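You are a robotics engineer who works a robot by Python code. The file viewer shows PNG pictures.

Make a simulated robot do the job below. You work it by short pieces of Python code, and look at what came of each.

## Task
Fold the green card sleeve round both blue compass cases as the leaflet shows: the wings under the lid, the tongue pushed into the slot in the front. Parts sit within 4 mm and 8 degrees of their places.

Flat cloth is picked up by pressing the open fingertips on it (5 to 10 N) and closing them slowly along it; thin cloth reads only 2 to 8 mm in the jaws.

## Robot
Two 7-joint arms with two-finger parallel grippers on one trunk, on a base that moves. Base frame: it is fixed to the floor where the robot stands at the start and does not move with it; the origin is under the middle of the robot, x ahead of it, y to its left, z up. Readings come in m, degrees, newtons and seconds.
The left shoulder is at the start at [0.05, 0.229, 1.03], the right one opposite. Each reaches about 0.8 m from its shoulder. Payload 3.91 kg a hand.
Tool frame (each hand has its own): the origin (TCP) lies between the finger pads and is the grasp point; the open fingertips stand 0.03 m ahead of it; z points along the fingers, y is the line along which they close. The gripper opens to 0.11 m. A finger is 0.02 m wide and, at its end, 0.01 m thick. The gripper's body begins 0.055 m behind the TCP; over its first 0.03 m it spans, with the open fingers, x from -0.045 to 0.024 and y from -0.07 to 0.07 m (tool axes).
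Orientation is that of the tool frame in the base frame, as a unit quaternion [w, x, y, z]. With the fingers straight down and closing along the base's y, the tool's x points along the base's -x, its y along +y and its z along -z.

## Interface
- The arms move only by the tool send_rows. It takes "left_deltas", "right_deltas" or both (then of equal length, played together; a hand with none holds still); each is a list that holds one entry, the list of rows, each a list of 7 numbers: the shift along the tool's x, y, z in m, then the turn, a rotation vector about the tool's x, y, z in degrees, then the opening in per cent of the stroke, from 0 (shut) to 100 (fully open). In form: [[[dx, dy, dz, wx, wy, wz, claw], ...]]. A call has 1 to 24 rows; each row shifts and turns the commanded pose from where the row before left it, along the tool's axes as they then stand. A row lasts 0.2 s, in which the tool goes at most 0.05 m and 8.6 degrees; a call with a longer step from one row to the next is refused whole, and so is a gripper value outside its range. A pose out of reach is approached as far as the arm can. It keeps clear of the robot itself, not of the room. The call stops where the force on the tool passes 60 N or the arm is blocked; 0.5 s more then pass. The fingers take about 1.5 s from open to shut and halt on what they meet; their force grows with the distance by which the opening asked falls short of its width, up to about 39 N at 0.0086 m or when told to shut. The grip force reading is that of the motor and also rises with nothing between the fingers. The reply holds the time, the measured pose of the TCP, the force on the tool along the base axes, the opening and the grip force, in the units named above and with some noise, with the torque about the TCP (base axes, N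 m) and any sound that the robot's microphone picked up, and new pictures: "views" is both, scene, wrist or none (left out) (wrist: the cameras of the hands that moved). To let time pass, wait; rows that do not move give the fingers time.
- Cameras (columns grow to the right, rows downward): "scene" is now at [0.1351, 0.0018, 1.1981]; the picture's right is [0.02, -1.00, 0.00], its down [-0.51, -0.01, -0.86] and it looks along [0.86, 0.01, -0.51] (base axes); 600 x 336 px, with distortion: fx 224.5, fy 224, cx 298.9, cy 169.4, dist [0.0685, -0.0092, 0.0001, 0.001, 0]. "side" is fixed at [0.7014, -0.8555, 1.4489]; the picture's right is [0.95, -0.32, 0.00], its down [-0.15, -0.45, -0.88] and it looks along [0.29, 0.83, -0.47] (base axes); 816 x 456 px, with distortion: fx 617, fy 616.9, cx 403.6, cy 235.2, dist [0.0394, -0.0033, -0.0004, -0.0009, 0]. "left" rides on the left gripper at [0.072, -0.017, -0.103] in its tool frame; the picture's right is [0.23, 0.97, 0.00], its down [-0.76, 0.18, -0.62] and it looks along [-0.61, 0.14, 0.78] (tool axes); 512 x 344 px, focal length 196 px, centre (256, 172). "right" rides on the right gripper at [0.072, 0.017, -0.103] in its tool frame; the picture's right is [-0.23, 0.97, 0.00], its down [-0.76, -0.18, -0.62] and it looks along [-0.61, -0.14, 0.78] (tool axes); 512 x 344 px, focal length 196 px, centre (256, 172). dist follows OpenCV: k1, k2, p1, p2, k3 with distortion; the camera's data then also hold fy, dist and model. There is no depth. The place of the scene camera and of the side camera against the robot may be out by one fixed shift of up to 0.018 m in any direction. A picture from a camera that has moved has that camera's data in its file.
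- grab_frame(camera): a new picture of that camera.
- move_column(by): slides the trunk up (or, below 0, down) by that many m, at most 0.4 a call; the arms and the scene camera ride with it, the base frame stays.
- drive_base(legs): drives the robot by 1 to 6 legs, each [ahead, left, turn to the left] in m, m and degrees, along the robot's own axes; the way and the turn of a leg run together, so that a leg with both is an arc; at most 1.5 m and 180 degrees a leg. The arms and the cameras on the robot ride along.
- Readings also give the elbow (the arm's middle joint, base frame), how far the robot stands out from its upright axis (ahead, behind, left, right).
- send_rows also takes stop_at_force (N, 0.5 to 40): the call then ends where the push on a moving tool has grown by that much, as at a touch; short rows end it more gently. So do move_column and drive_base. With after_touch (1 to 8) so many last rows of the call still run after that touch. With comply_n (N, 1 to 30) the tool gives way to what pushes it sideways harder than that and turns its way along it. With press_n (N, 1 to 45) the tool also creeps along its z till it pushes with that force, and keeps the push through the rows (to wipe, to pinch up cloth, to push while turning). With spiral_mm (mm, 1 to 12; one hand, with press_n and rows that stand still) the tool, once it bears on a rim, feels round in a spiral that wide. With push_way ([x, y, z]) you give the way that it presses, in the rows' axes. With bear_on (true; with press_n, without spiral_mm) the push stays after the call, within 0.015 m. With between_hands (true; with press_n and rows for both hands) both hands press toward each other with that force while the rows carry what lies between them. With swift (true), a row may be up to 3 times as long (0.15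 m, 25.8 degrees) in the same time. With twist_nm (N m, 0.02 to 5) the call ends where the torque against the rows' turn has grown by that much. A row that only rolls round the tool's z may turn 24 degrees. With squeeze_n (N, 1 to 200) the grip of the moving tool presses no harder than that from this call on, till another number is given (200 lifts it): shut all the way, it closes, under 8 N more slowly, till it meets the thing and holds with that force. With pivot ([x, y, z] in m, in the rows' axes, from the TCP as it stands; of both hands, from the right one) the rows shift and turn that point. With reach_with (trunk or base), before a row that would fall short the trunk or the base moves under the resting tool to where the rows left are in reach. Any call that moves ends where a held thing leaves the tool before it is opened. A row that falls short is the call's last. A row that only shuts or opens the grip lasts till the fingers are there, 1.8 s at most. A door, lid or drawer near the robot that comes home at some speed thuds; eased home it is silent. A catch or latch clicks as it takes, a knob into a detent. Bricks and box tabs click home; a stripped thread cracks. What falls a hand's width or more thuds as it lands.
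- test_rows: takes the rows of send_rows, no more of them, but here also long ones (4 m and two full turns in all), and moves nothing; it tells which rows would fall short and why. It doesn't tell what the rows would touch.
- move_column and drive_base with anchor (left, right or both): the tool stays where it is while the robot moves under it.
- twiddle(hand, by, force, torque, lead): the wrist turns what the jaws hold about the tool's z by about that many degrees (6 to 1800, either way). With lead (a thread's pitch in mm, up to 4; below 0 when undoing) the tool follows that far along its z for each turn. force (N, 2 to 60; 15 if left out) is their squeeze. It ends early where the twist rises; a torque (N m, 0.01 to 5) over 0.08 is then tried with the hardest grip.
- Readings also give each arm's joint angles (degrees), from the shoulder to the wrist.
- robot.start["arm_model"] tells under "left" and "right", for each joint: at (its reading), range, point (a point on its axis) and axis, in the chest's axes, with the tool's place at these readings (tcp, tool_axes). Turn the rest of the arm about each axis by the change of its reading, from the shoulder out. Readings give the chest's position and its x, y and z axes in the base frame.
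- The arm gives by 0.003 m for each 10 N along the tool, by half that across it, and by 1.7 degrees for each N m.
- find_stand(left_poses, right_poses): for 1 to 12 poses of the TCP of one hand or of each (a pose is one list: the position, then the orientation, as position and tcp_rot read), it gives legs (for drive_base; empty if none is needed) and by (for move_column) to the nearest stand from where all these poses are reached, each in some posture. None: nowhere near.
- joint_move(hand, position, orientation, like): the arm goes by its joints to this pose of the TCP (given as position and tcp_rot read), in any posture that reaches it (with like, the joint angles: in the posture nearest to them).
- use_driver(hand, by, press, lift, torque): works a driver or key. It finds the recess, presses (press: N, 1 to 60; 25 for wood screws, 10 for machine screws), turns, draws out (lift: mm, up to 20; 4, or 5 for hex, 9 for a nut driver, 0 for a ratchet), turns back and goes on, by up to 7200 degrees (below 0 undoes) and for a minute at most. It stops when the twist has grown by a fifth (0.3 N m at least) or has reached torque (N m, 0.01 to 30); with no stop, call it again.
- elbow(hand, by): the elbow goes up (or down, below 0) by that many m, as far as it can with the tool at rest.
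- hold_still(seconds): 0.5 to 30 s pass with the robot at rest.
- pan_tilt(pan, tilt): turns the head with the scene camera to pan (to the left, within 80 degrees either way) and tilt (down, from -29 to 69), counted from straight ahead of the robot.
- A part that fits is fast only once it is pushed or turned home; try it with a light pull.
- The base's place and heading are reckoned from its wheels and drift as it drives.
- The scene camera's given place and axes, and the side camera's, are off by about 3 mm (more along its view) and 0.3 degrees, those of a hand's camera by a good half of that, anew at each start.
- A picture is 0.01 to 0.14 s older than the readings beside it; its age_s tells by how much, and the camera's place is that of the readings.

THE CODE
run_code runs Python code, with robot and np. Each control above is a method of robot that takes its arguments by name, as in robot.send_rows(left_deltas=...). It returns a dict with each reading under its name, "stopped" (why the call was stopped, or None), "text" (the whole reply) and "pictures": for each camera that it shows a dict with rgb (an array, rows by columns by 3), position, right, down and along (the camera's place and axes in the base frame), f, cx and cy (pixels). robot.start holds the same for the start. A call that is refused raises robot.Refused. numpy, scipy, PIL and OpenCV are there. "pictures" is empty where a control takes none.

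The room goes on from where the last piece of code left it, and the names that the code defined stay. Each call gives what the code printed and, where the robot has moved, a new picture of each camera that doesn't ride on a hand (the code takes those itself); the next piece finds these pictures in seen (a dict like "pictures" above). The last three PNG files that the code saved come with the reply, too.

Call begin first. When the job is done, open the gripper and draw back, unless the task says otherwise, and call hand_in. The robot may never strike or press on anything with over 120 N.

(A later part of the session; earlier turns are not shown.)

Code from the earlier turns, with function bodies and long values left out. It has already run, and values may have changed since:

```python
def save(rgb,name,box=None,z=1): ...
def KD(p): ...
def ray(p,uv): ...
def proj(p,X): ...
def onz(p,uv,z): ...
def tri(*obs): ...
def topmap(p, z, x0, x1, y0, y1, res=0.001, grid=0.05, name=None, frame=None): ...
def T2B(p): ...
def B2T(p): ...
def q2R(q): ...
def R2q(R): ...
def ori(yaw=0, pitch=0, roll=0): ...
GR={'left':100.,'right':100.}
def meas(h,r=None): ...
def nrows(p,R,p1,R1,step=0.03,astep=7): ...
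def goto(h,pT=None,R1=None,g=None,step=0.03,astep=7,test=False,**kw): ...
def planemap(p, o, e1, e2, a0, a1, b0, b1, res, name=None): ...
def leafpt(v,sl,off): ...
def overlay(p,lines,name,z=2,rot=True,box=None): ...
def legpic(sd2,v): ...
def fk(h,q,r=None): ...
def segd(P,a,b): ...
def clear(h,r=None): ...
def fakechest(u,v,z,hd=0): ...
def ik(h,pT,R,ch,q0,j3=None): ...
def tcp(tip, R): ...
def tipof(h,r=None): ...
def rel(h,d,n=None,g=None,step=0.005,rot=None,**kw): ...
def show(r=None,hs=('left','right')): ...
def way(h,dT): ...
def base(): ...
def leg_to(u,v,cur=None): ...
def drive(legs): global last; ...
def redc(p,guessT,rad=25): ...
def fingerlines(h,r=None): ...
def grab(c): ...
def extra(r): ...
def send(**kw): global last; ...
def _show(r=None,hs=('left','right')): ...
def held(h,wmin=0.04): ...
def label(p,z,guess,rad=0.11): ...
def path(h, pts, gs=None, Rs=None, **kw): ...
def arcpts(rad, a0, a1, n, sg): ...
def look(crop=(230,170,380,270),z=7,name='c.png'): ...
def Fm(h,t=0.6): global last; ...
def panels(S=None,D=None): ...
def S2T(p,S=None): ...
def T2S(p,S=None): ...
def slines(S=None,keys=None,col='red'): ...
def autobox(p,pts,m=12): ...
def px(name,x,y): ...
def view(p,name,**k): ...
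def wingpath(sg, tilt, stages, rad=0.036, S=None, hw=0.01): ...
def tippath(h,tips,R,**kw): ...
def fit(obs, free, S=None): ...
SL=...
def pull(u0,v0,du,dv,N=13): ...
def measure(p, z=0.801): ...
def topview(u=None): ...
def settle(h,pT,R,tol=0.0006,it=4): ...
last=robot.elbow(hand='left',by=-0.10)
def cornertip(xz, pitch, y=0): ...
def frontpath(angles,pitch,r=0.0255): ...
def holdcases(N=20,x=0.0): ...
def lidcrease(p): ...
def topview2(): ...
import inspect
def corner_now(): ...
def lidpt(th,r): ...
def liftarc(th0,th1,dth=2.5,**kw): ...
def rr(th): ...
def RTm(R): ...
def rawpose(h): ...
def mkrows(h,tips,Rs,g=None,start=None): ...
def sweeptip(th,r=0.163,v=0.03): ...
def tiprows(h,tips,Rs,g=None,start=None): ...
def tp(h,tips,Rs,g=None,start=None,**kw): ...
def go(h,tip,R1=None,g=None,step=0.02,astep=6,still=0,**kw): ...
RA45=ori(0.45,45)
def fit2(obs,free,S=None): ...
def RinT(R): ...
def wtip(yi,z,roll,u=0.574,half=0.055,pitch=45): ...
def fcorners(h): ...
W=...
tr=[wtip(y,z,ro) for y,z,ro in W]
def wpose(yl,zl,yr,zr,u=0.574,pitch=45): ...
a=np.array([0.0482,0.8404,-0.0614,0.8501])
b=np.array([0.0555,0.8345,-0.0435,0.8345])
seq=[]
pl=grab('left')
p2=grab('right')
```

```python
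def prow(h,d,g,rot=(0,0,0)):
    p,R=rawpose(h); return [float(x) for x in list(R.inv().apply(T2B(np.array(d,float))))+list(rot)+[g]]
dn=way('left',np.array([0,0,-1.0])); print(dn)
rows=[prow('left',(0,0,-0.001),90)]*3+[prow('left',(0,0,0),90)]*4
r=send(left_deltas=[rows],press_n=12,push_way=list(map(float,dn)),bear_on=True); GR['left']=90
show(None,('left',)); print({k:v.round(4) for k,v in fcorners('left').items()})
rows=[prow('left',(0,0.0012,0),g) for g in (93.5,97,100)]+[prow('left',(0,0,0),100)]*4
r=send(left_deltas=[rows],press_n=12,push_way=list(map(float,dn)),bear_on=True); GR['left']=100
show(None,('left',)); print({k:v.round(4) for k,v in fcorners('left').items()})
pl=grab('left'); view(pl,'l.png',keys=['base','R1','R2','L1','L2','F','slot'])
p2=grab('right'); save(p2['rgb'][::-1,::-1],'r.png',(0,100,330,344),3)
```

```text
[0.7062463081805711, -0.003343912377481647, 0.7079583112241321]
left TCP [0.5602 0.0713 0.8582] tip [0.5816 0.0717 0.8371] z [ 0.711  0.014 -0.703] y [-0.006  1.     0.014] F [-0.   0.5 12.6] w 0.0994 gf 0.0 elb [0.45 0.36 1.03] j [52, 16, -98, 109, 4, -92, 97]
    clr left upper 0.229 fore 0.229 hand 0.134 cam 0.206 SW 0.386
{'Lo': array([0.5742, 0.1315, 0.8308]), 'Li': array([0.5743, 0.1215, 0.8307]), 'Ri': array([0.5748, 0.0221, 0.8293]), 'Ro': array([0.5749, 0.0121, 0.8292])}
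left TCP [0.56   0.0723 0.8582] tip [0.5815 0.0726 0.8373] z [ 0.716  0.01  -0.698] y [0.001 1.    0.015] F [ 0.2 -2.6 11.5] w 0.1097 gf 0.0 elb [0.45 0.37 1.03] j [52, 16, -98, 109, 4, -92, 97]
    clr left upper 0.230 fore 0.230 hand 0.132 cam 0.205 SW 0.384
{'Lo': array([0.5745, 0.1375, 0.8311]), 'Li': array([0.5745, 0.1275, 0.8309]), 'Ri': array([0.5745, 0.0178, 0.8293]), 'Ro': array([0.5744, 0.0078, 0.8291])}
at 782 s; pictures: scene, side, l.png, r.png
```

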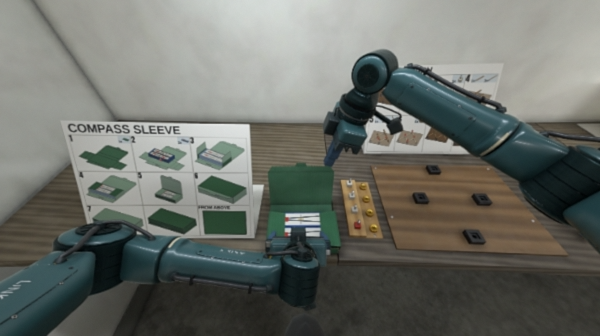

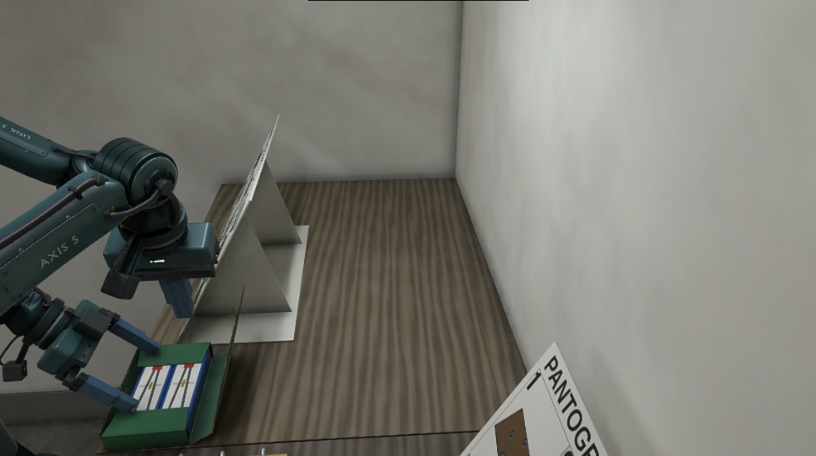

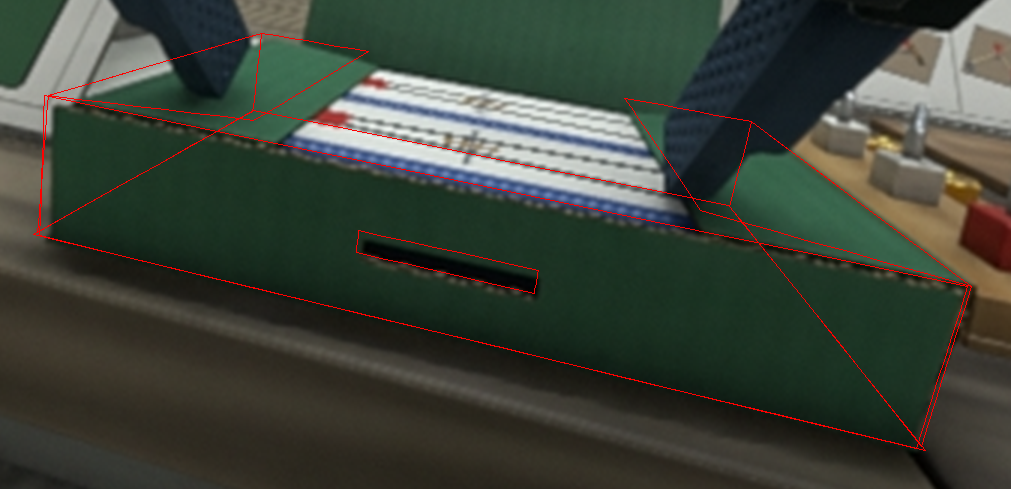

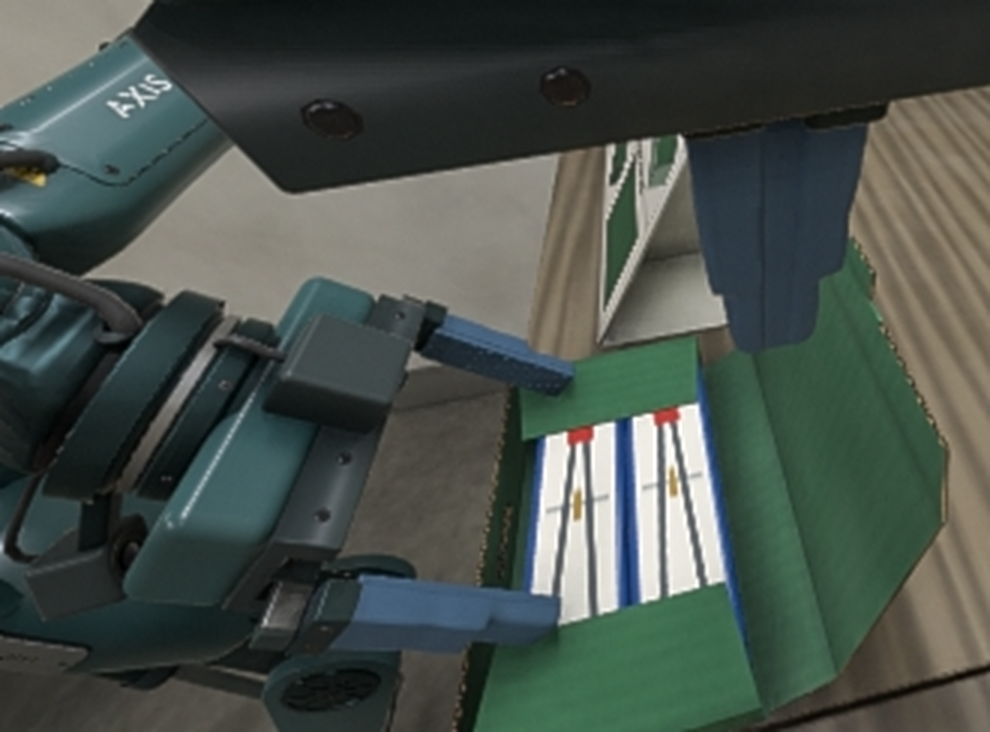

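```python
o=[('L2',2,375,69),('R2',2,633,113),('R2',0,968,290),('F',1,50,240),('F',2,55,104),('F',3,958,292),('slot',2,364,239),('slot',3,539,278),('slot',1,361,256),('slot',0,537,296)]
obs=[(k,i,px('l.png',x,y)) for k,i,x,y in o]
S=fit2(obs,['u','v','z','L1','L2','R1','R2'],dict(SL,L1=95,L2=88))
print({k:np.round(np.array(v),4).tolist() for k,v in panels(S).items() if k in('L2','R2')})
view(pl,'l.png',S=S,keys=['base','R1','R2','L1','L2','F','slot'])
print(Fm('left',6))
p=grab('scene'); view(p,'s.png',S=S,keys=['base','R1','R2','L1','L2','F','B1'])
```

```text
{'u': 0.6062, 'v': 0.0634, 'z': 0.7977, 'L1': 94.4781, 'L2': 89.0861, 'R1': 85.3291, 'R2': 96.689} res [-0.  -0.   2.2  0.3 -0.8 -1.1 -0.3 -0.2 -0.4  0.1  0.   0.2 -0.   1.  -0.2  0.9 -0.1 -0.5  0.5 -0.5]
{'R2': [[0.5535, -0.0332, 0.8301], [0.6605, -0.0323, 0.8301], [0.6541, 0.0136, 0.8285], [0.5591, 0.0129, 0.8285]], 'L2': [[0.552, 0.154, 0.8301], [0.659, 0.1548, 0.8301], [0.6534, 0.1088, 0.8273], [0.5584, 0.1081, 0.8273]]}
[-0.3568 -0.6105 11.3   ]
at 788 s; pictures: scene, side, l.png, s.png
```

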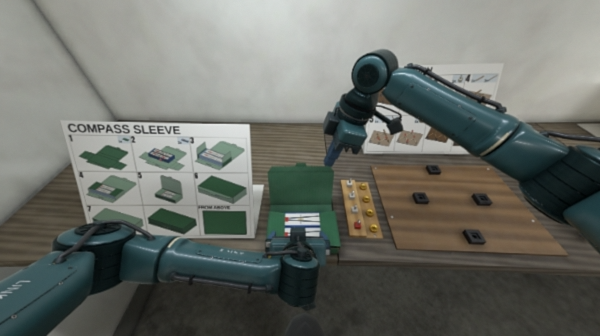

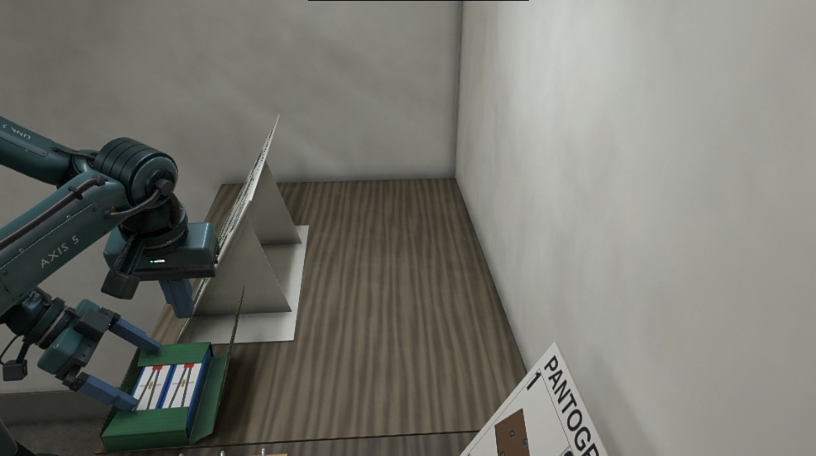

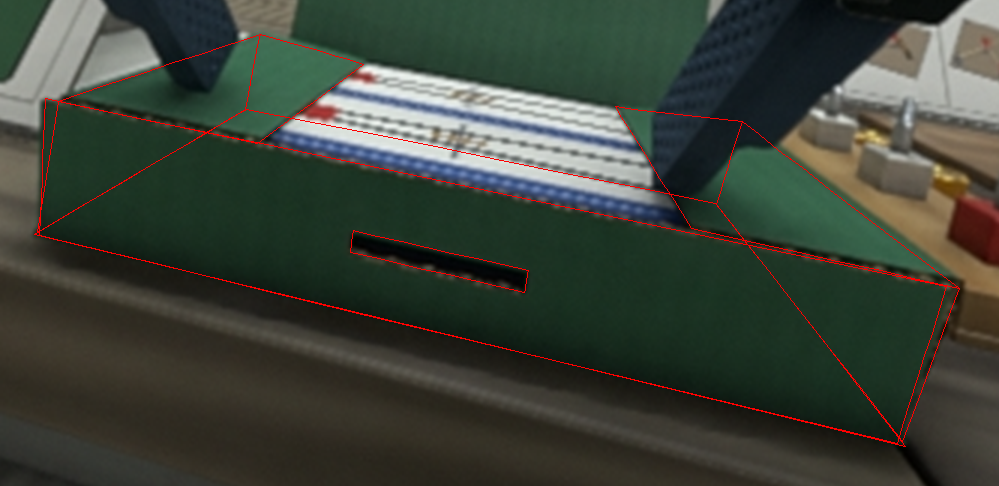

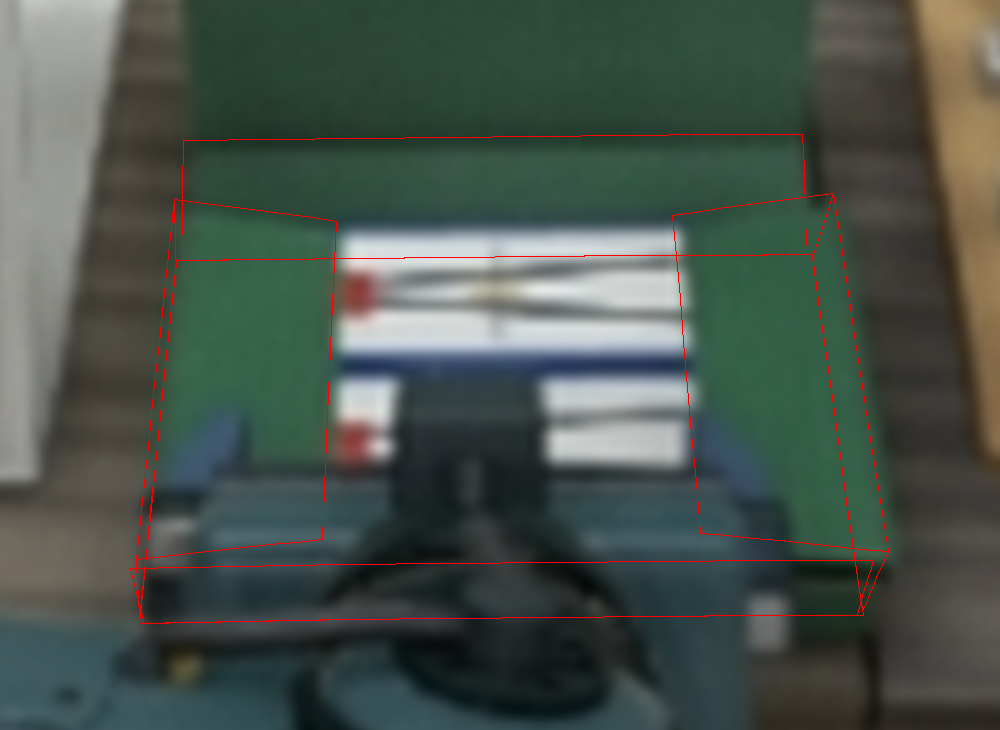

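```python
yr=-0.0463
seq=[wpose(0.0634,0.833,yr,0.832,u=0.5745),wpose(0.0634,0.837,yr,0.834,u=0.5745),wpose(0.0625,0.843,yr,0.834,u=0.5745),wpose(0.061,0.850,yr,0.834,u=0.5745),wpose(0.059,0.857,yr,0.834,u=0.5745),wpose(0.056,0.858,yr,0.834,u=0.5745),wpose(0.053,0.858,yr,0.834,u=0.5745),wpose(0.053,0.858,yr,0.834,u=0.5745)]
# commanded pose lies about 2.5 mm under the measured one while pressing
p,R=rawpose('left')
r=tp('left',[s[0] for s in seq],[s[1] for s in seq],[float(s[2]) for s in seq],start=(p+np.array([0,0,-0.002]),R))
print(Fm('left',0.6)); show(None,('left',))
print({k:v.round(4) for k,v in fcorners('left').items()})
SL.update(L1=85,L2=68,R1=87,R2=90)
pl=grab('left'); view(pl,'l.png',S=dict(SL,u=0.606,z=0.7978,v=0.0635),keys=['base','R1','R2','L1','L2','F','slot'])
```

```text
[1.4461 0.7929 0.7   ]
left TCP [0.5604 0.0611 0.8725] tip [0.5814 0.0658 0.8515] z [ 0.698  0.155 -0.699] y [-0.007  0.978  0.209] F [1.4 0.8 0.7] w 0.1022 gf 0.0 elb [0.46 0.33 1.03] j [54, 9, -97, 104, 9, -103, 90]
    clr left upper 0.221 fore 0.221 hand 0.143 cam 0.221 SW 0.404
{'Lo': array([0.5738, 0.1269, 0.8575]), 'Li': array([0.5739, 0.1171, 0.8554]), 'Ri': array([0.5746, 0.0172, 0.834 ]), 'Ro': array([0.5747, 0.0074, 0.8319])}
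at 790 s; pictures: scene, side, l.png
```

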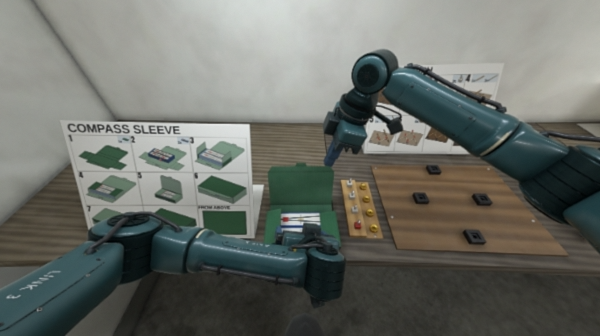

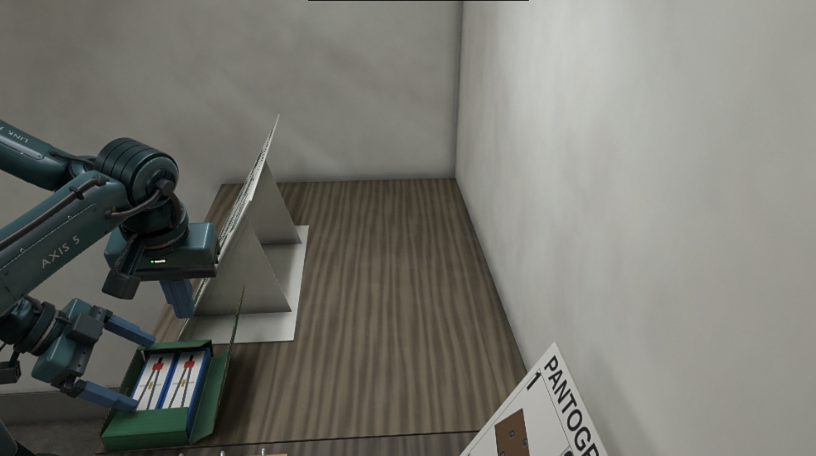

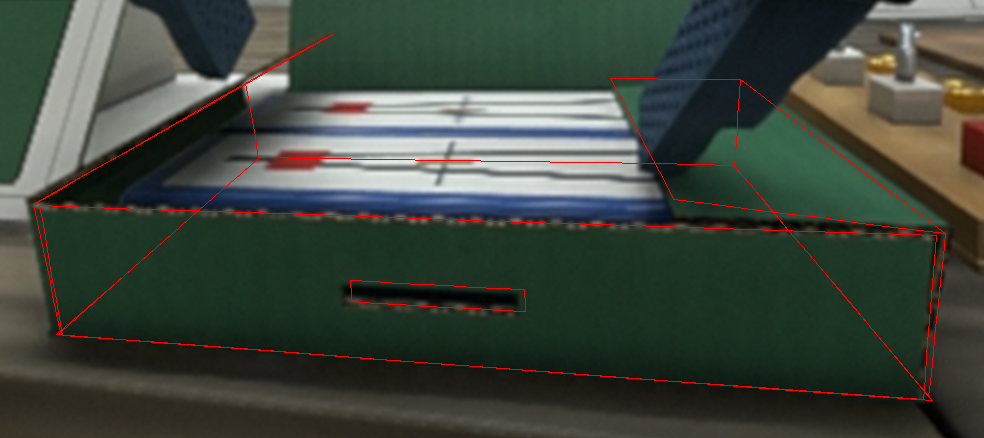

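```python
yr=-0.0468
seq=[wpose(y,z,yr,zr,u=0.5745) for y,z,zr in [(0.053,0.852,0.834),(0.0505,0.847,0.8337),(0.048,0.842,0.8334),(0.0465,0.838,0.8331),(0.0455,0.8345,0.833),(0.045,0.8325,0.8325),(0.045,0.8325,0.8325)]]
r=tp('left',[s[0] for s in seq],[s[1] for s in seq],[float(s[2]) for s in seq])
g0=GR['left']
rows=[prow('left',(0,0,-0.0008),g0)]*3+[prow('left',(0,0,0),g0)]*3
r=send(left_deltas=[rows],press_n=12,push_way=list(map(float,way('left',np.array([0,0,-1.0])))),bear_on=True)
show(None,('left',)); print({k:v.round(4) for k,v in fcorners('left').items()})
pl=grab('left'); view(pl,'l0.png',S=dict(SL,u=0.606,z=0.7978,v=0.0635,L1=95,L2=89,R1=86,R2=97),keys=['base','R1','R2','L1','L2','F','slot'])
rows=[prow('left',(0,0.0019,0),g0+3.1*i) for i in (1,2,3,4)]+[prow('left',(0,0,0),g0+12.4)]*4
r=send(left_deltas=[rows],press_n=12,push_way=list(map(float,way('left',np.array([0,0,-1.0])))),bear_on=True); GR['left']=g0+12.4
show(None,('left',)); print({k:v.round(4) for k,v in fcorners('left').items()})
pl=grab('left'); view(pl,'l.png',S=dict(SL,u=0.606,z=0.7978,v=0.0635,L1=78,L2=104,R1=84,R2=99),keys=['base','R1','R2','L1','L2','F','slot'])
```

```text
left TCP [0.5611 0.064  0.8581] tip [0.5825 0.0643 0.8371] z [ 0.713  0.01  -0.701] y [-0.007  1.     0.007] F [-1.2 -0.4 12.1] w 0.0922 gf 0.1 elb [0.45 0.36 1.02] j [51, 15, -97, 108, 4, -92, 97]
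    clr left upper 0.229 fore 0.229 hand 0.139 cam 0.210 SW 0.391
{'Lo': array([0.5751, 0.1204, 0.8303]), 'Li': array([0.5752, 0.1104, 0.8302]), 'Ri': array([0.5758, 0.0182, 0.8296]), 'Ro': array([0.5759, 0.0082, 0.8296])}
left TCP [0.5631 0.0692 0.8583] tip [0.5846 0.0693 0.8374] z [ 0.716  0.004 -0.698] y [-0.     1.     0.006] F [-0.3 -2.3 11.8] w 0.1049 gf 0.0 elb [0.45 0.36 1.02] j [51, 16, -97, 109, 3, -92, 97]
    clr left upper 0.230 fore 0.230 hand 0.133 cam 0.205 SW 0.386
{'Lo': array([0.5776, 0.1318, 0.8306]), 'Li': array([0.5776, 0.1218, 0.8305]), 'Ri': array([0.5776, 0.0169, 0.8299]), 'Ro': array([0.5776, 0.0069, 0.8298])}
at 795 s; pictures: scene, side, l0.png, l.png
```

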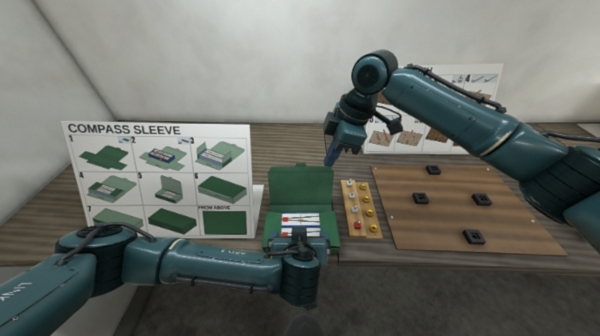

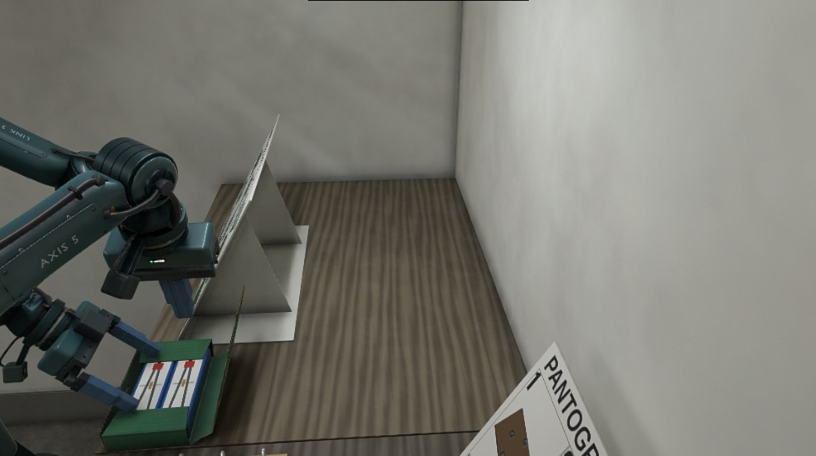

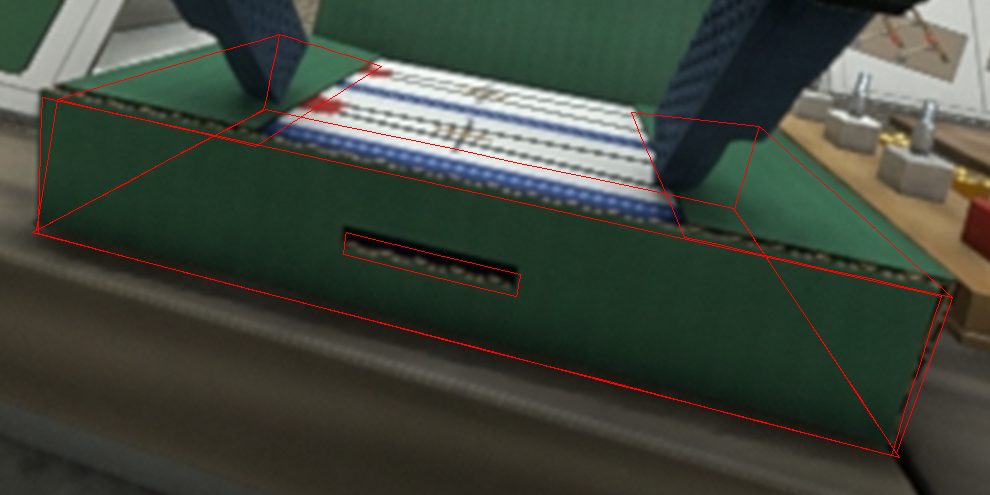

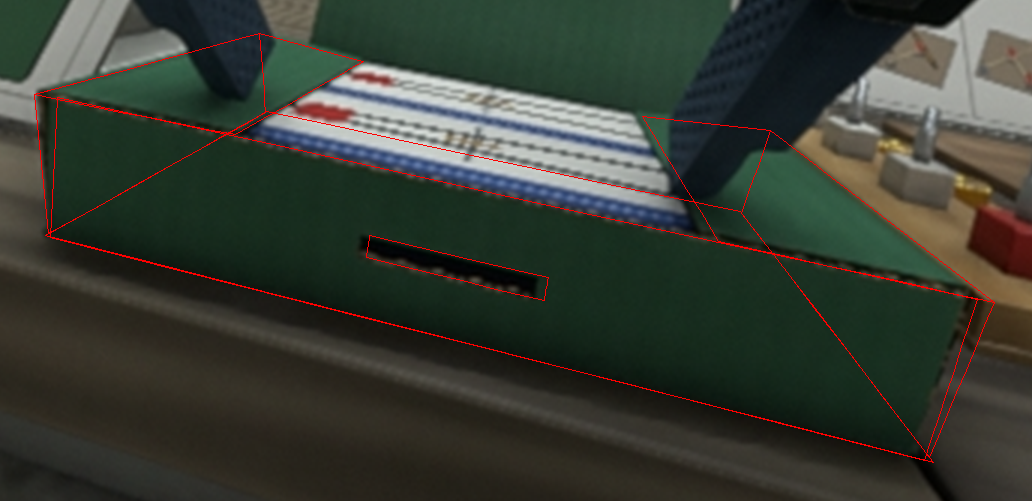

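```python
print(Fm('left',9))
seq=[wpose(yl,z,yr,z,u=0.5776) for yl,yr,z in [(0.0577,-0.0472,0.831),(0.057,-0.047,0.8335),(0.054,-0.045,0.835),(0.054,-0.046,0.839),(0.055,-0.048,0.845),(0.055,-0.048,0.852),(0.055,-0.048,0.860)]]
p,R=rawpose('left')
r=tp('left',[s[0] for s in seq],[s[1] for s in seq],[float(s[2]) for s in seq],start=(p+np.array([0,0,-0.002]),R))
r=go('left',(0.535,0.064,0.875),RA45,g=0,step=0.01,still=5)
show()
pl=grab('left'); view(pl,'l.png',S=dict(SL,u=0.607,z=0.7978,v=0.064,L1=82,L2=80,R1=78,R2=78),keys=['base','R1','R2','L1','L2','F','slot'],draw=False)
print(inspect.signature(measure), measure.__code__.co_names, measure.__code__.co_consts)
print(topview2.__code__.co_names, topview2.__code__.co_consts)
```

```text
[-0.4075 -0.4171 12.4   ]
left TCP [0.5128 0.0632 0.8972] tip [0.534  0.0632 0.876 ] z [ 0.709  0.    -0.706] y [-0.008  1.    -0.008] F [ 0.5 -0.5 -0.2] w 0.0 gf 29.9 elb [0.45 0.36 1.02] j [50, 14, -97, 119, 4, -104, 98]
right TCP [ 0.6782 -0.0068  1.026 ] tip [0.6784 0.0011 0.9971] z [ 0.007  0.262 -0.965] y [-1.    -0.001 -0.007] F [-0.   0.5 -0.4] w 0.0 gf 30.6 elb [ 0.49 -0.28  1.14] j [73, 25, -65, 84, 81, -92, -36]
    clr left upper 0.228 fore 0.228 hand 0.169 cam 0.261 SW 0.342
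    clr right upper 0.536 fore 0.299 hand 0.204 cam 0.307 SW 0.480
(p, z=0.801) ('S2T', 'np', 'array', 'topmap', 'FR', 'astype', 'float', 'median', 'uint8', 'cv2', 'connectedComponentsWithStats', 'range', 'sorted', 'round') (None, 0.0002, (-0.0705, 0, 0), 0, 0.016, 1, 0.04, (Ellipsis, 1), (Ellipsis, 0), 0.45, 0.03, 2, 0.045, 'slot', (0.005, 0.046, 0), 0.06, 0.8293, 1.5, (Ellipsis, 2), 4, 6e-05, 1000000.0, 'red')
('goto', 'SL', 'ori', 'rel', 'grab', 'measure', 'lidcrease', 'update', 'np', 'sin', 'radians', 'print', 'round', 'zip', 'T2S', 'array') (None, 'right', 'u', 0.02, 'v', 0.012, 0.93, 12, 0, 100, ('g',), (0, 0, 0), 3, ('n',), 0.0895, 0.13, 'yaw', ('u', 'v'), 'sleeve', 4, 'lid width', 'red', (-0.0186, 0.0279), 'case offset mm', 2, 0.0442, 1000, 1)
at 808 s; pictures: scene, side, l.png
```

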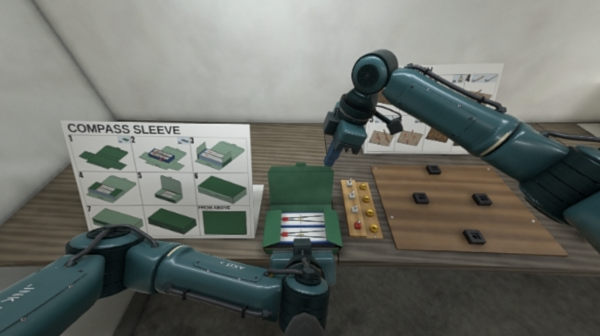

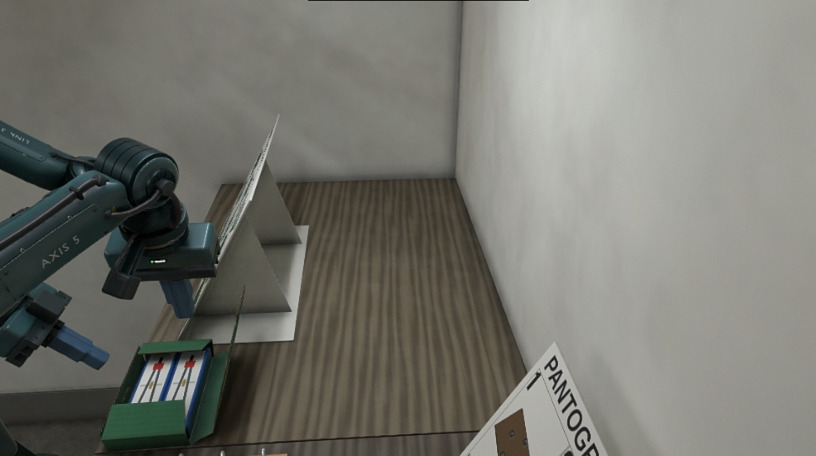

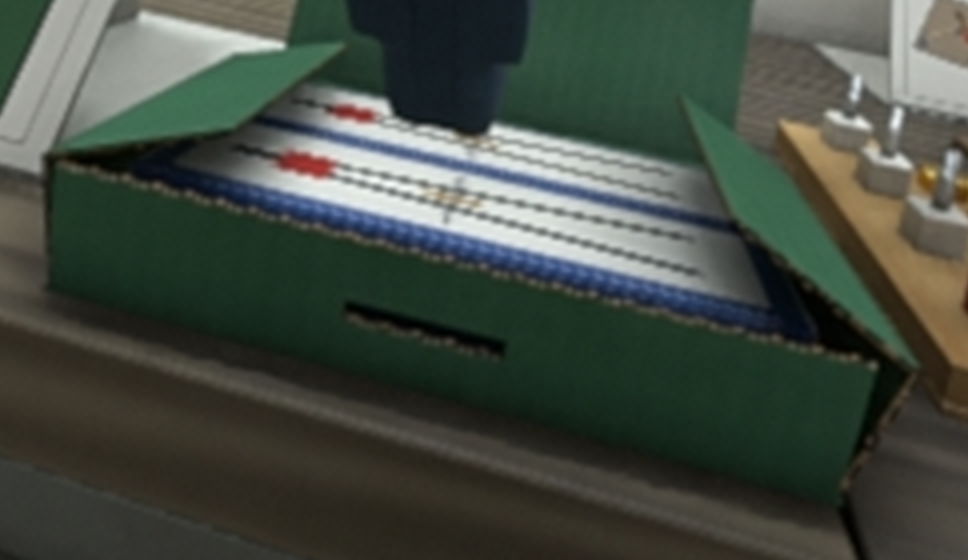

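```python
o=[('L2',3,232,130),('L2',2,345,44),('L2',0,46,155),('R2',0,918,372),('R2',2,683,97),('R2',3,733,220),('F',1,49,289),('F',0,840,505),('F',2,57,161),('F',3,877,366),('slot',2,346,301),('slot',3,507,342),('slot',1,344,317),('slot',0,503,359)]
obsL=[(k,i,px('l.png',x,y)) for k,i,x,y in o]
SA=fit2(obsL,['u','v','z','yaw','L1','L2','R1','R2','F'],dict(SL,L1=82,L2=80,R1=78,R2=78))
r=go('left',(0.51,0.064,0.86),RA45,g=0,step=0.01)
Rv=ori(90.5,0,3)
r=go('right',(0.625,0.03,0.985),Rv,g=100,step=0.015)
r=go('right',(0.615,0.035,0.895),Rv,g=100,step=0.015,still=3)
show()
p2=grab('right'); view(p2,'r.png',S=dict(SA,z=0.8003,u=SA['u']-0.003),keys=['base','R1','R2','L1','L2','F','B1'],draw=False)
```

```text
{'u': 0.6079, 'v': 0.0641, 'z': 0.7969, 'yaw': 0.4664, 'L1': 82.1875, 'L2': 79.1359, 'R1': 75.6217, 'R2': 76.1437, 'F': 85.4244} res [ 0.  -0.  -0.6  0.1  0.5 -0.4 -0.2 -1.3  1.2  0.5 -0.1  0.3 -0.1  0.1  0.8  0.1  0.  -0.6 -0.4 -0.4 -0.2  1.  -0.3  0.8 -0.   0.2 -0.3  0.1]
left TCP [0.4893 0.0636 0.88  ] tip [0.5105 0.0636 0.8588] z [ 0.709  0.    -0.706] y [-0.008  1.    -0.008] F [-0.2  0.1 -0.5] w 0.0 gf 30.1 elb [0.44 0.35 1.01] j [48, 14, -100, 119, 1, -105, 101]
right TCP [0.6126 0.0333 0.9243] tip [0.6125 0.0347 0.8943] z [-0.002  0.047 -0.999] y [-1.    -0.008  0.002] F [-0.2 -0.5 -0.4] w 0.11 gf 0.1 elb [ 0.48 -0.25  1.1 ] j [66, 19, -77, 90, 68, -92, -22]
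    clr left upper 0.230 fore 0.230 hand 0.176 cam 0.272 SW 0.341
    clr right upper 0.499 fore 0.215 hand 0.165 cam 0.253 SW 0.457
at 812 s; pictures: scene, side, r.png
```

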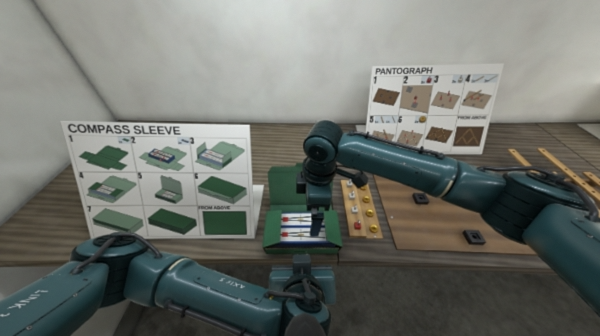

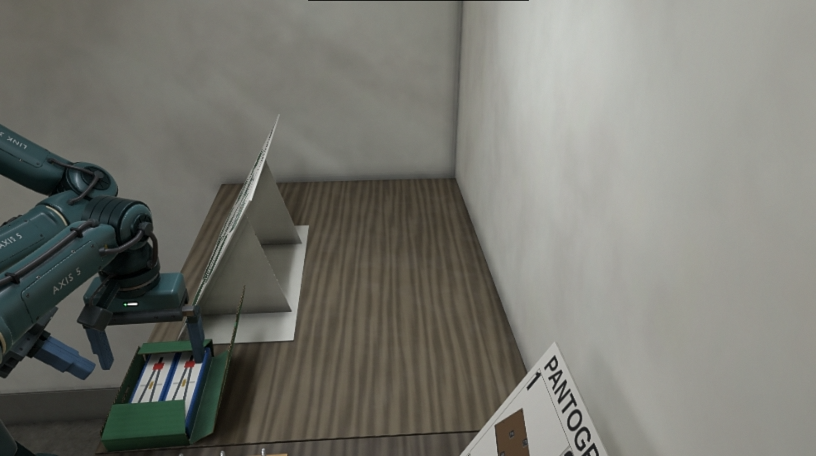

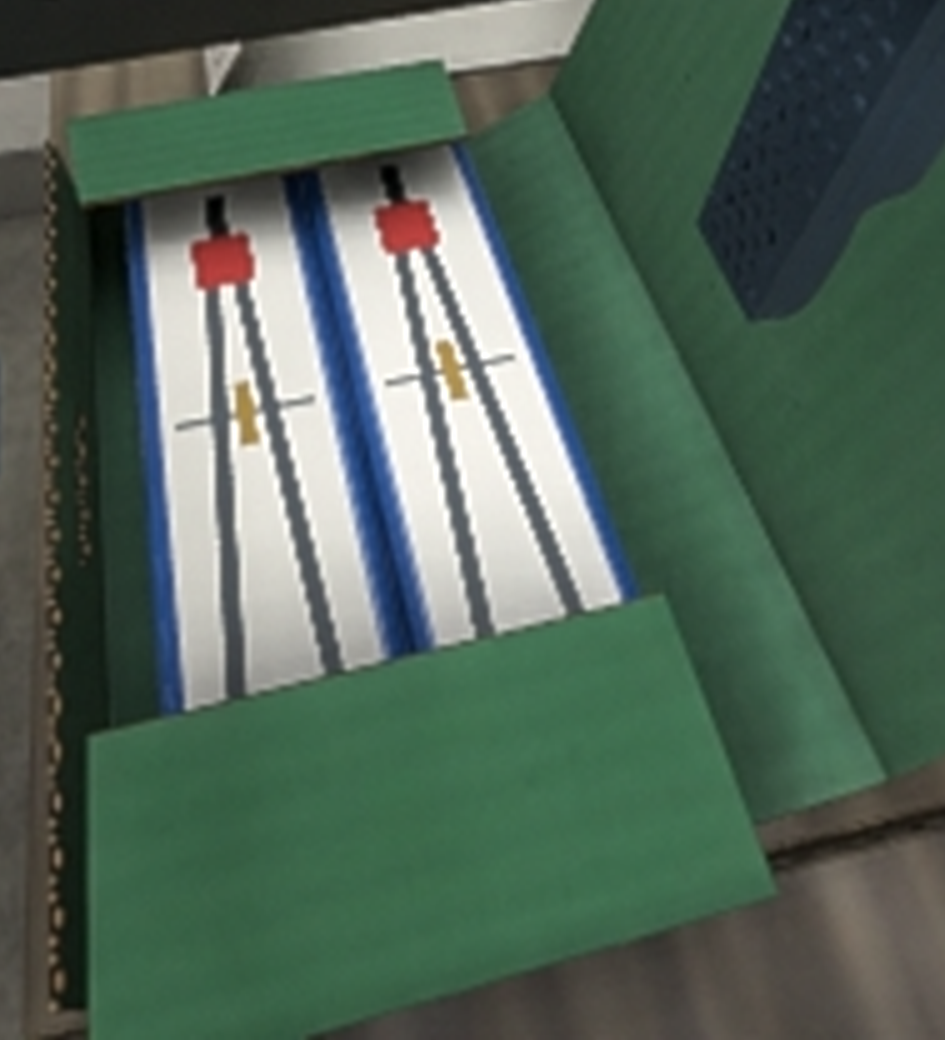

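```python
print({k:np.round(np.array(v),4).tolist() for k,v in panels().items() if k in('B1',)})
o=[('L2',0,69,121),('L2',1,442,60),('L2',2,467,135),('L2',3,79,205),('R2',3,88,736),('R2',2,663,594),('R2',1,776,892),('F',2,49,143),('F',3,55,1008),('B1',2,549,96),('B1',3,885,778)]
obsR=[(k,i,px('r.png',x,y)) for k,i,x,y in o]
S0=dict(SA,z=0.8003,u=0.604)
SB=fit2(obsR,['u','v','z','yaw','F','B1','L2','R2'],S0)
SB2=fit2(obsR,['u','v','z','yaw','F','B1','L1','L2','R1','R2'],S0)
def rayT(p,uv):
    d=np.array(p['along'])+np.array(p['right'])*(uv[0]-p['cx'])/p['f']+np.array(p['down'])*(uv[1]-p['cy'])/p['f']
    return B2T(np.array(p['position'])),B2T(d)
def local(P,S):
    a=np.radians(S['yaw']); d=np.array(P)-np.array([S['u'],S['v'],S['z']])
    return np.array([d[0]*np.cos(a)+d[1]*np.sin(a),-d[0]*np.sin(a)+d[1]*np.cos(a),d[2]])
def onplane(name,x,y,S,dz):
    p,uv=px(name,x,y); o_,d=rayT(p,uv); return local(o_+d*(S['z']+dz-o_[2])/d[2],S)
for S in (SB,SB2):
    for n,(x,y),nom in [('front',(223,261),(-0.0186,0.0442)),('rear',(407,226),(0.0279,0.0442)),('gold f',(246,413),(-0.0186,0)),('gold r',(451,370),(0.0279,0))]:
        print(n,np.round((onplane('r.png',x,y,S,0.029)[:2]-nom)*1000,1))
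    print('front crease',onplane('r.png',93,300,S,0.0008).round(4),onplane('r.png',110,720,S,0.0008).round(4))
view(p2,'r2.png',S=SB,keys=['base','R1','R2','L1','L2','F','slot','B1'])
```

```text
{'B1': [[0.6587, -0.0273, 0.8003], [0.6573, 0.1567, 0.8003], [0.6856, 0.1569, 0.8209], [0.687, -0.027, 0.8209]]}
{'u': 0.6038, 'v': 0.062, 'z': 0.8002, 'yaw': 0.1676, 'F': 83.6837, 'B1': 28.0591, 'L2': 79.2637, 'R2': 75.2357} res [ 0.4 -0.3 -0.2 -0.2 -0.2 -0.2 -0.3  0.3 -0.3 -0.  -0.2  0.1  0.6  1.3  0.1  1.1 -0.1 -0.7  0.2  0.   0.  -1.2]
{'u': 0.6038, 'v': 0.0624, 'z': 0.8003, 'yaw': 0.2201, 'F': 83.4499, 'B1': 26.6798, 'L1': 82.3011, 'L2': 79.5928, 'R1': 73.8784, 'R2': 78.447} res [ 0.5 -0.1 -0.   0.  -0.1 -0.2 -0.3  0.2 -0.7 -0.4  0.1 -0.3  0.3  0.6  0.3  1.2 -0.  -0.1  0.2 -0.   0.2 -0.6]
front [ 1.2 -0.7]
rear [ 1.5 -0.5]
gold f [1.2 1.2]
gold r [1.2 1.3]
front crease [-0.0548  0.0599  0.0008] [-0.055  -0.0457  0.0008]
front [ 1.3 -1.2]
rear [ 1.5 -1. ]
gold f [1.2 0.8]
gold r [1.2 0.8]
front crease [-0.0548  0.0595  0.0008] [-0.055  -0.046   0.0008]
at 812 s; pictures: r2.png
```

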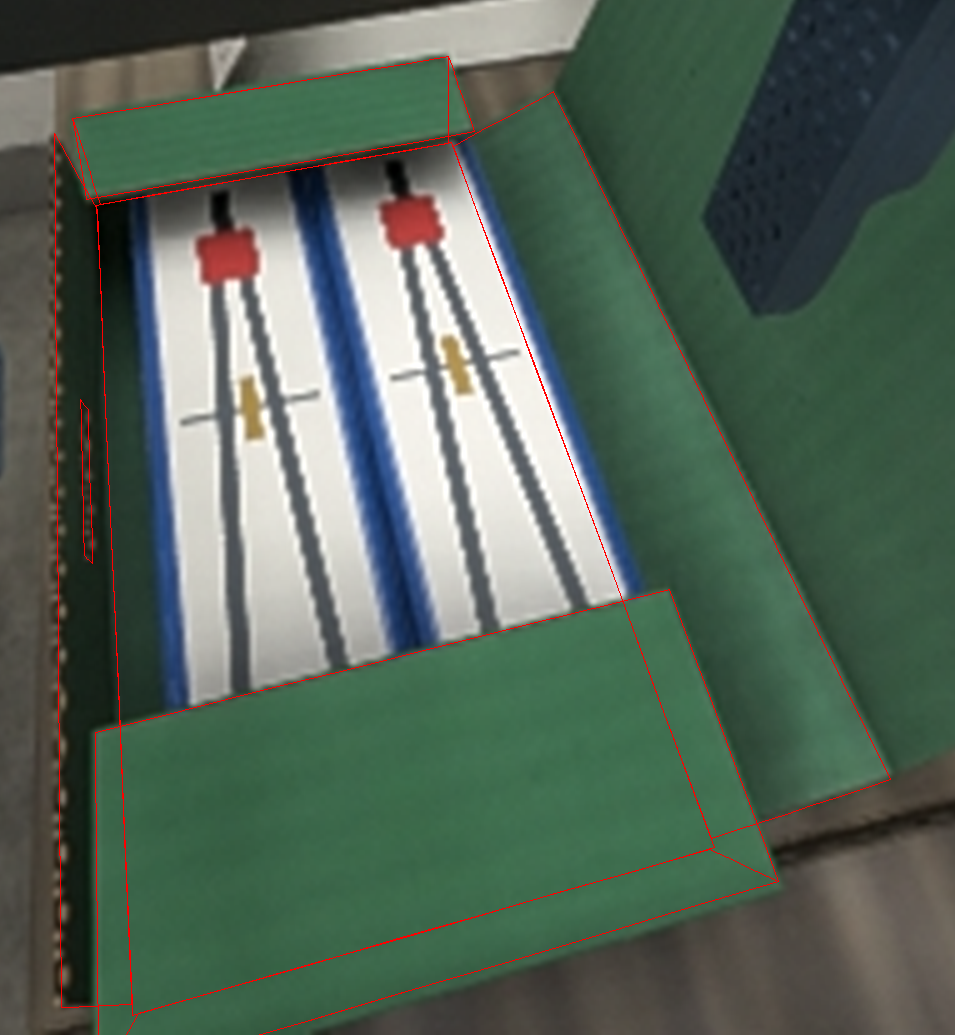

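```python
SL.update(u=0.6038,v=0.0632,yaw=0.35,B1=28,B2=45,L1=82,L2=79,R1=76,R2=76,F=84)
C0=np.array([0.6583,0.8003])
def lidgeo(b1,b2):
    H=C0+0.035*np.array([np.cos(np.radians(b1)),np.sin(np.radians(b1))]); a=np.radians(b1+b2)
    return H,np.array([np.cos(a),np.sin(a)]),np.array([np.sin(a),-np.cos(a)])
def btip(b1,b2,p,rc=0.07,v=0.035,roll=10):
    H,e,no=lidgeo(b1,b2); pr=np.radians(p); n=np.array([-np.cos(pr),-np.sin(pr)])
    t=H+rc*e+0.0008*no-0.01*n+np.array([0,0.01*np.sin(np.radians(roll))*max(0,no[1])])
    E=H+0.132*e+0.0008*no; pen=0.0155-(E-t)@n
    if pen>0: t=t-pen*n
    return np.array([t[0],v,t[1]]),ori(90.4,p,roll)
ch={'chest position':np.array(last['chest position']),'chest axes':np.array(last['chest axes'])}
for a in [(28,45,-5),(40,55,-10),(55,62,-12),(75,62,-12),(89,62,-12),(90,90,-18)]:
    t,R=btip(*a); print(a,t.round(4),ik('right',tcp(t,R),R,ch,[66,19,-77,90,68,-92,-22]))
r=go('right',(0.63,0.035,0.995),Rv,g=0,step=0.02)
t,R=btip(28,45,-5)
r=go('right',(0.76,0.035,0.99),R,g=0,step=0.02)
r=go('right',t+np.array([0.012,0,0]),R,g=0,step=0.015)
show(None,('right',))
p2=grab('right'); view(p2,'r.png')
```

```text
(28, 45, -5) [0.7387 0.035  0.881 ] {'q': array([ 73.,   4., -77.,  42.,  81., -83., -56.]), 'err': 0.0, 'E': array([ 0.507, -0.165,  1.13 ]), 'up': 0.427, 'fore': 0.204, 'SW': 0.584}
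(40, 55, -10) [0.6897 0.035  0.891 ] {'q': array([ 71.,  11., -77.,  57.,  84., -88., -47.]), 'err': 0.0, 'E': array([ 0.502, -0.2  ,  1.122]), 'up': 0.457, 'fore': 0.203, 'SW': 0.554}
(55, 62, -12) [0.6571 0.035  0.8904] {'q': array([ 70.,  15., -77.,  67.,  85., -89., -42.]), 'err': 0.0, 'E': array([ 0.496, -0.22 ,  1.114]), 'up': 0.475, 'fore': 0.204, 'SW': 0.532}
(75, 62, -12) [0.6265 0.035  0.8816] {'q': array([ 67.,  18., -77.,  76.,  83., -89., -36.]), 'err': 0.0, 'E': array([ 0.486, -0.239,  1.102]), 'up': 0.492, 'fore': 0.209, 'SW': 0.505}
(89, 62, -12) [0.6079 0.035  0.8694] {'q': array([ 64.,  20., -77.,  81.,  81., -88., -34.]), 'err': 0.0, 'E': array([ 0.479, -0.247,  1.091]), 'up': 0.5, 'fore': 0.212, 'SW': 0.491}
(90, 90, -18) [0.5978 0.035  0.8347] {'q': array([ 61.,  17., -77.,  73.,  83., -89., -39.]), 'err': 0.0, 'E': array([ 0.475, -0.231,  1.074]), 'up': 0.484, 'fore': 0.202, 'SW': 0.515}
right TCP [0.7527 0.0302 0.9103] tip [0.7501 0.0353 0.8808] z [-0.086  0.17  -0.982] y [-0.996 -0.024  0.083] F [-1.1  0.3  1. ] w 0.0003 gf 30.2 elb [ 0.51 -0.14  1.12] j [71, 0, -69, 35, 74, -85, -59]
    clr right upper 0.410 fore 0.204 hand 0.187 cam 0.260 SW 0.594
at 818 s; pictures: scene, side, r.png
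```

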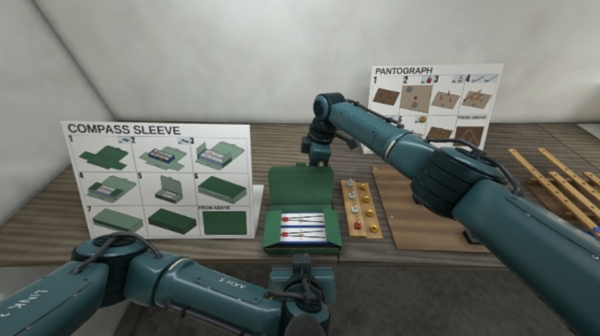

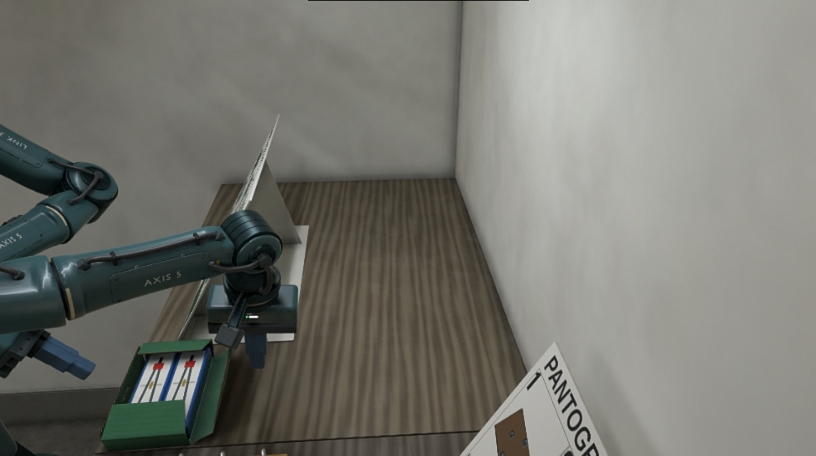

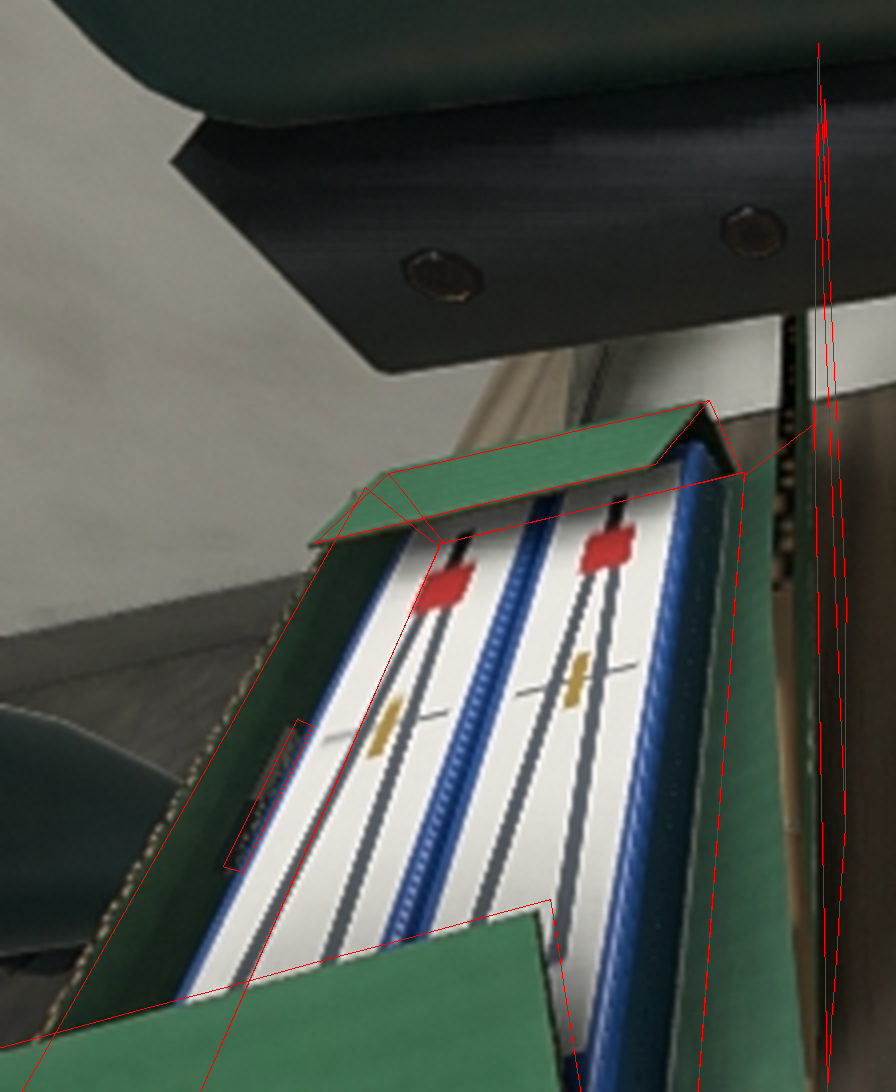

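```python
SL.update(B1=41,B2=33)
PA=50; uA=0.5645
t,R,g=wpose(0.052,0.862,-0.058,0.862,u=0.535,pitch=PA)
r=go('left',t,R,g=100,step=0.008,still=5)
t,R,g=wpose(0.052,0.860,-0.058,0.860,u=uA,pitch=PA)
r=go('left',t,R,g=100,step=0.008,still=1)
seq=[wpose(yl,z,yr,z,u=uA,pitch=PA) for z,yr,yl in [(0.856,-0.058,0.052),(0.8525,-0.0575,0.052),(0.848,-0.054,0.052),(0.8437,-0.0505,0.050),(0.839,-0.0475,0.048),(0.8355,-0.046,0.046),(0.833,-0.0455,0.0455),(0.833,-0.0455,0.0455)]]
r=tp('left',[s[0] for s in seq],[s[1] for s in seq],[float(s[2]) for s in seq])
print({k:v.round(4) for k,v in fcorners('left').items()})
g0=GR['left']
rows=[prow('left',(0,0,-0.0008),g0)]*3+[prow('left',(0,0,0),g0)]*3
r=send(left_deltas=[rows],press_n=14,push_way=list(map(float,way('left',np.array([0,0,-1.0])))),bear_on=True)
show(); print({k:v.round(4) for k,v in fcorners('left').items()})
SL.update(L1=90,L2=94,R1=90,R2=94)
pl=grab('left'); view(pl,'l.png',S=dict(SL,u=0.607,z=0.7973,v=0.064),keys=['base','R1','R2','L1','L2','F','slot'])
```

```text
{'Lo': array([0.565 , 0.1194, 0.8348]), 'Li': array([0.5651, 0.1094, 0.8349]), 'Ri': array([0.5661, 0.0181, 0.8352]), 'Ro': array([0.5662, 0.0081, 0.8352])}
left TCP [0.5474 0.063  0.8557] tip [0.5709 0.0633 0.837 ] z [ 0.781  0.009 -0.625] y [-0.012  1.    -0.   ] F [-1.2  2.  13.5] w 0.0913 gf 0.1 elb [0.44 0.35 1.02] j [49, 14, -101, 108, -4, -95, 101]
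right TCP [0.7525 0.0312 0.9099] tip [0.75   0.0364 0.8805] z [-0.083  0.173 -0.981] y [-0.996 -0.023  0.081] F [ 0.5 -0.2 -0.4] w 0.0003 gf 30.8 elb [ 0.51 -0.14  1.13] j [72, 0, -71, 35, 76, -84, -59]
    clr left upper 0.229 fore 0.229 hand 0.143 cam 0.216 SW 0.388
    clr right upper 0.412 fore 0.205 hand 0.188 cam 0.259 SW 0.594
{'Lo': array([0.5639, 0.1188, 0.8291]), 'Li': array([0.5641, 0.1088, 0.8291]), 'Ri': array([0.5651, 0.0175, 0.8292]), 'Ro': array([0.5653, 0.0075, 0.8292])}
at 824 s; pictures: scene, side, l.png
```

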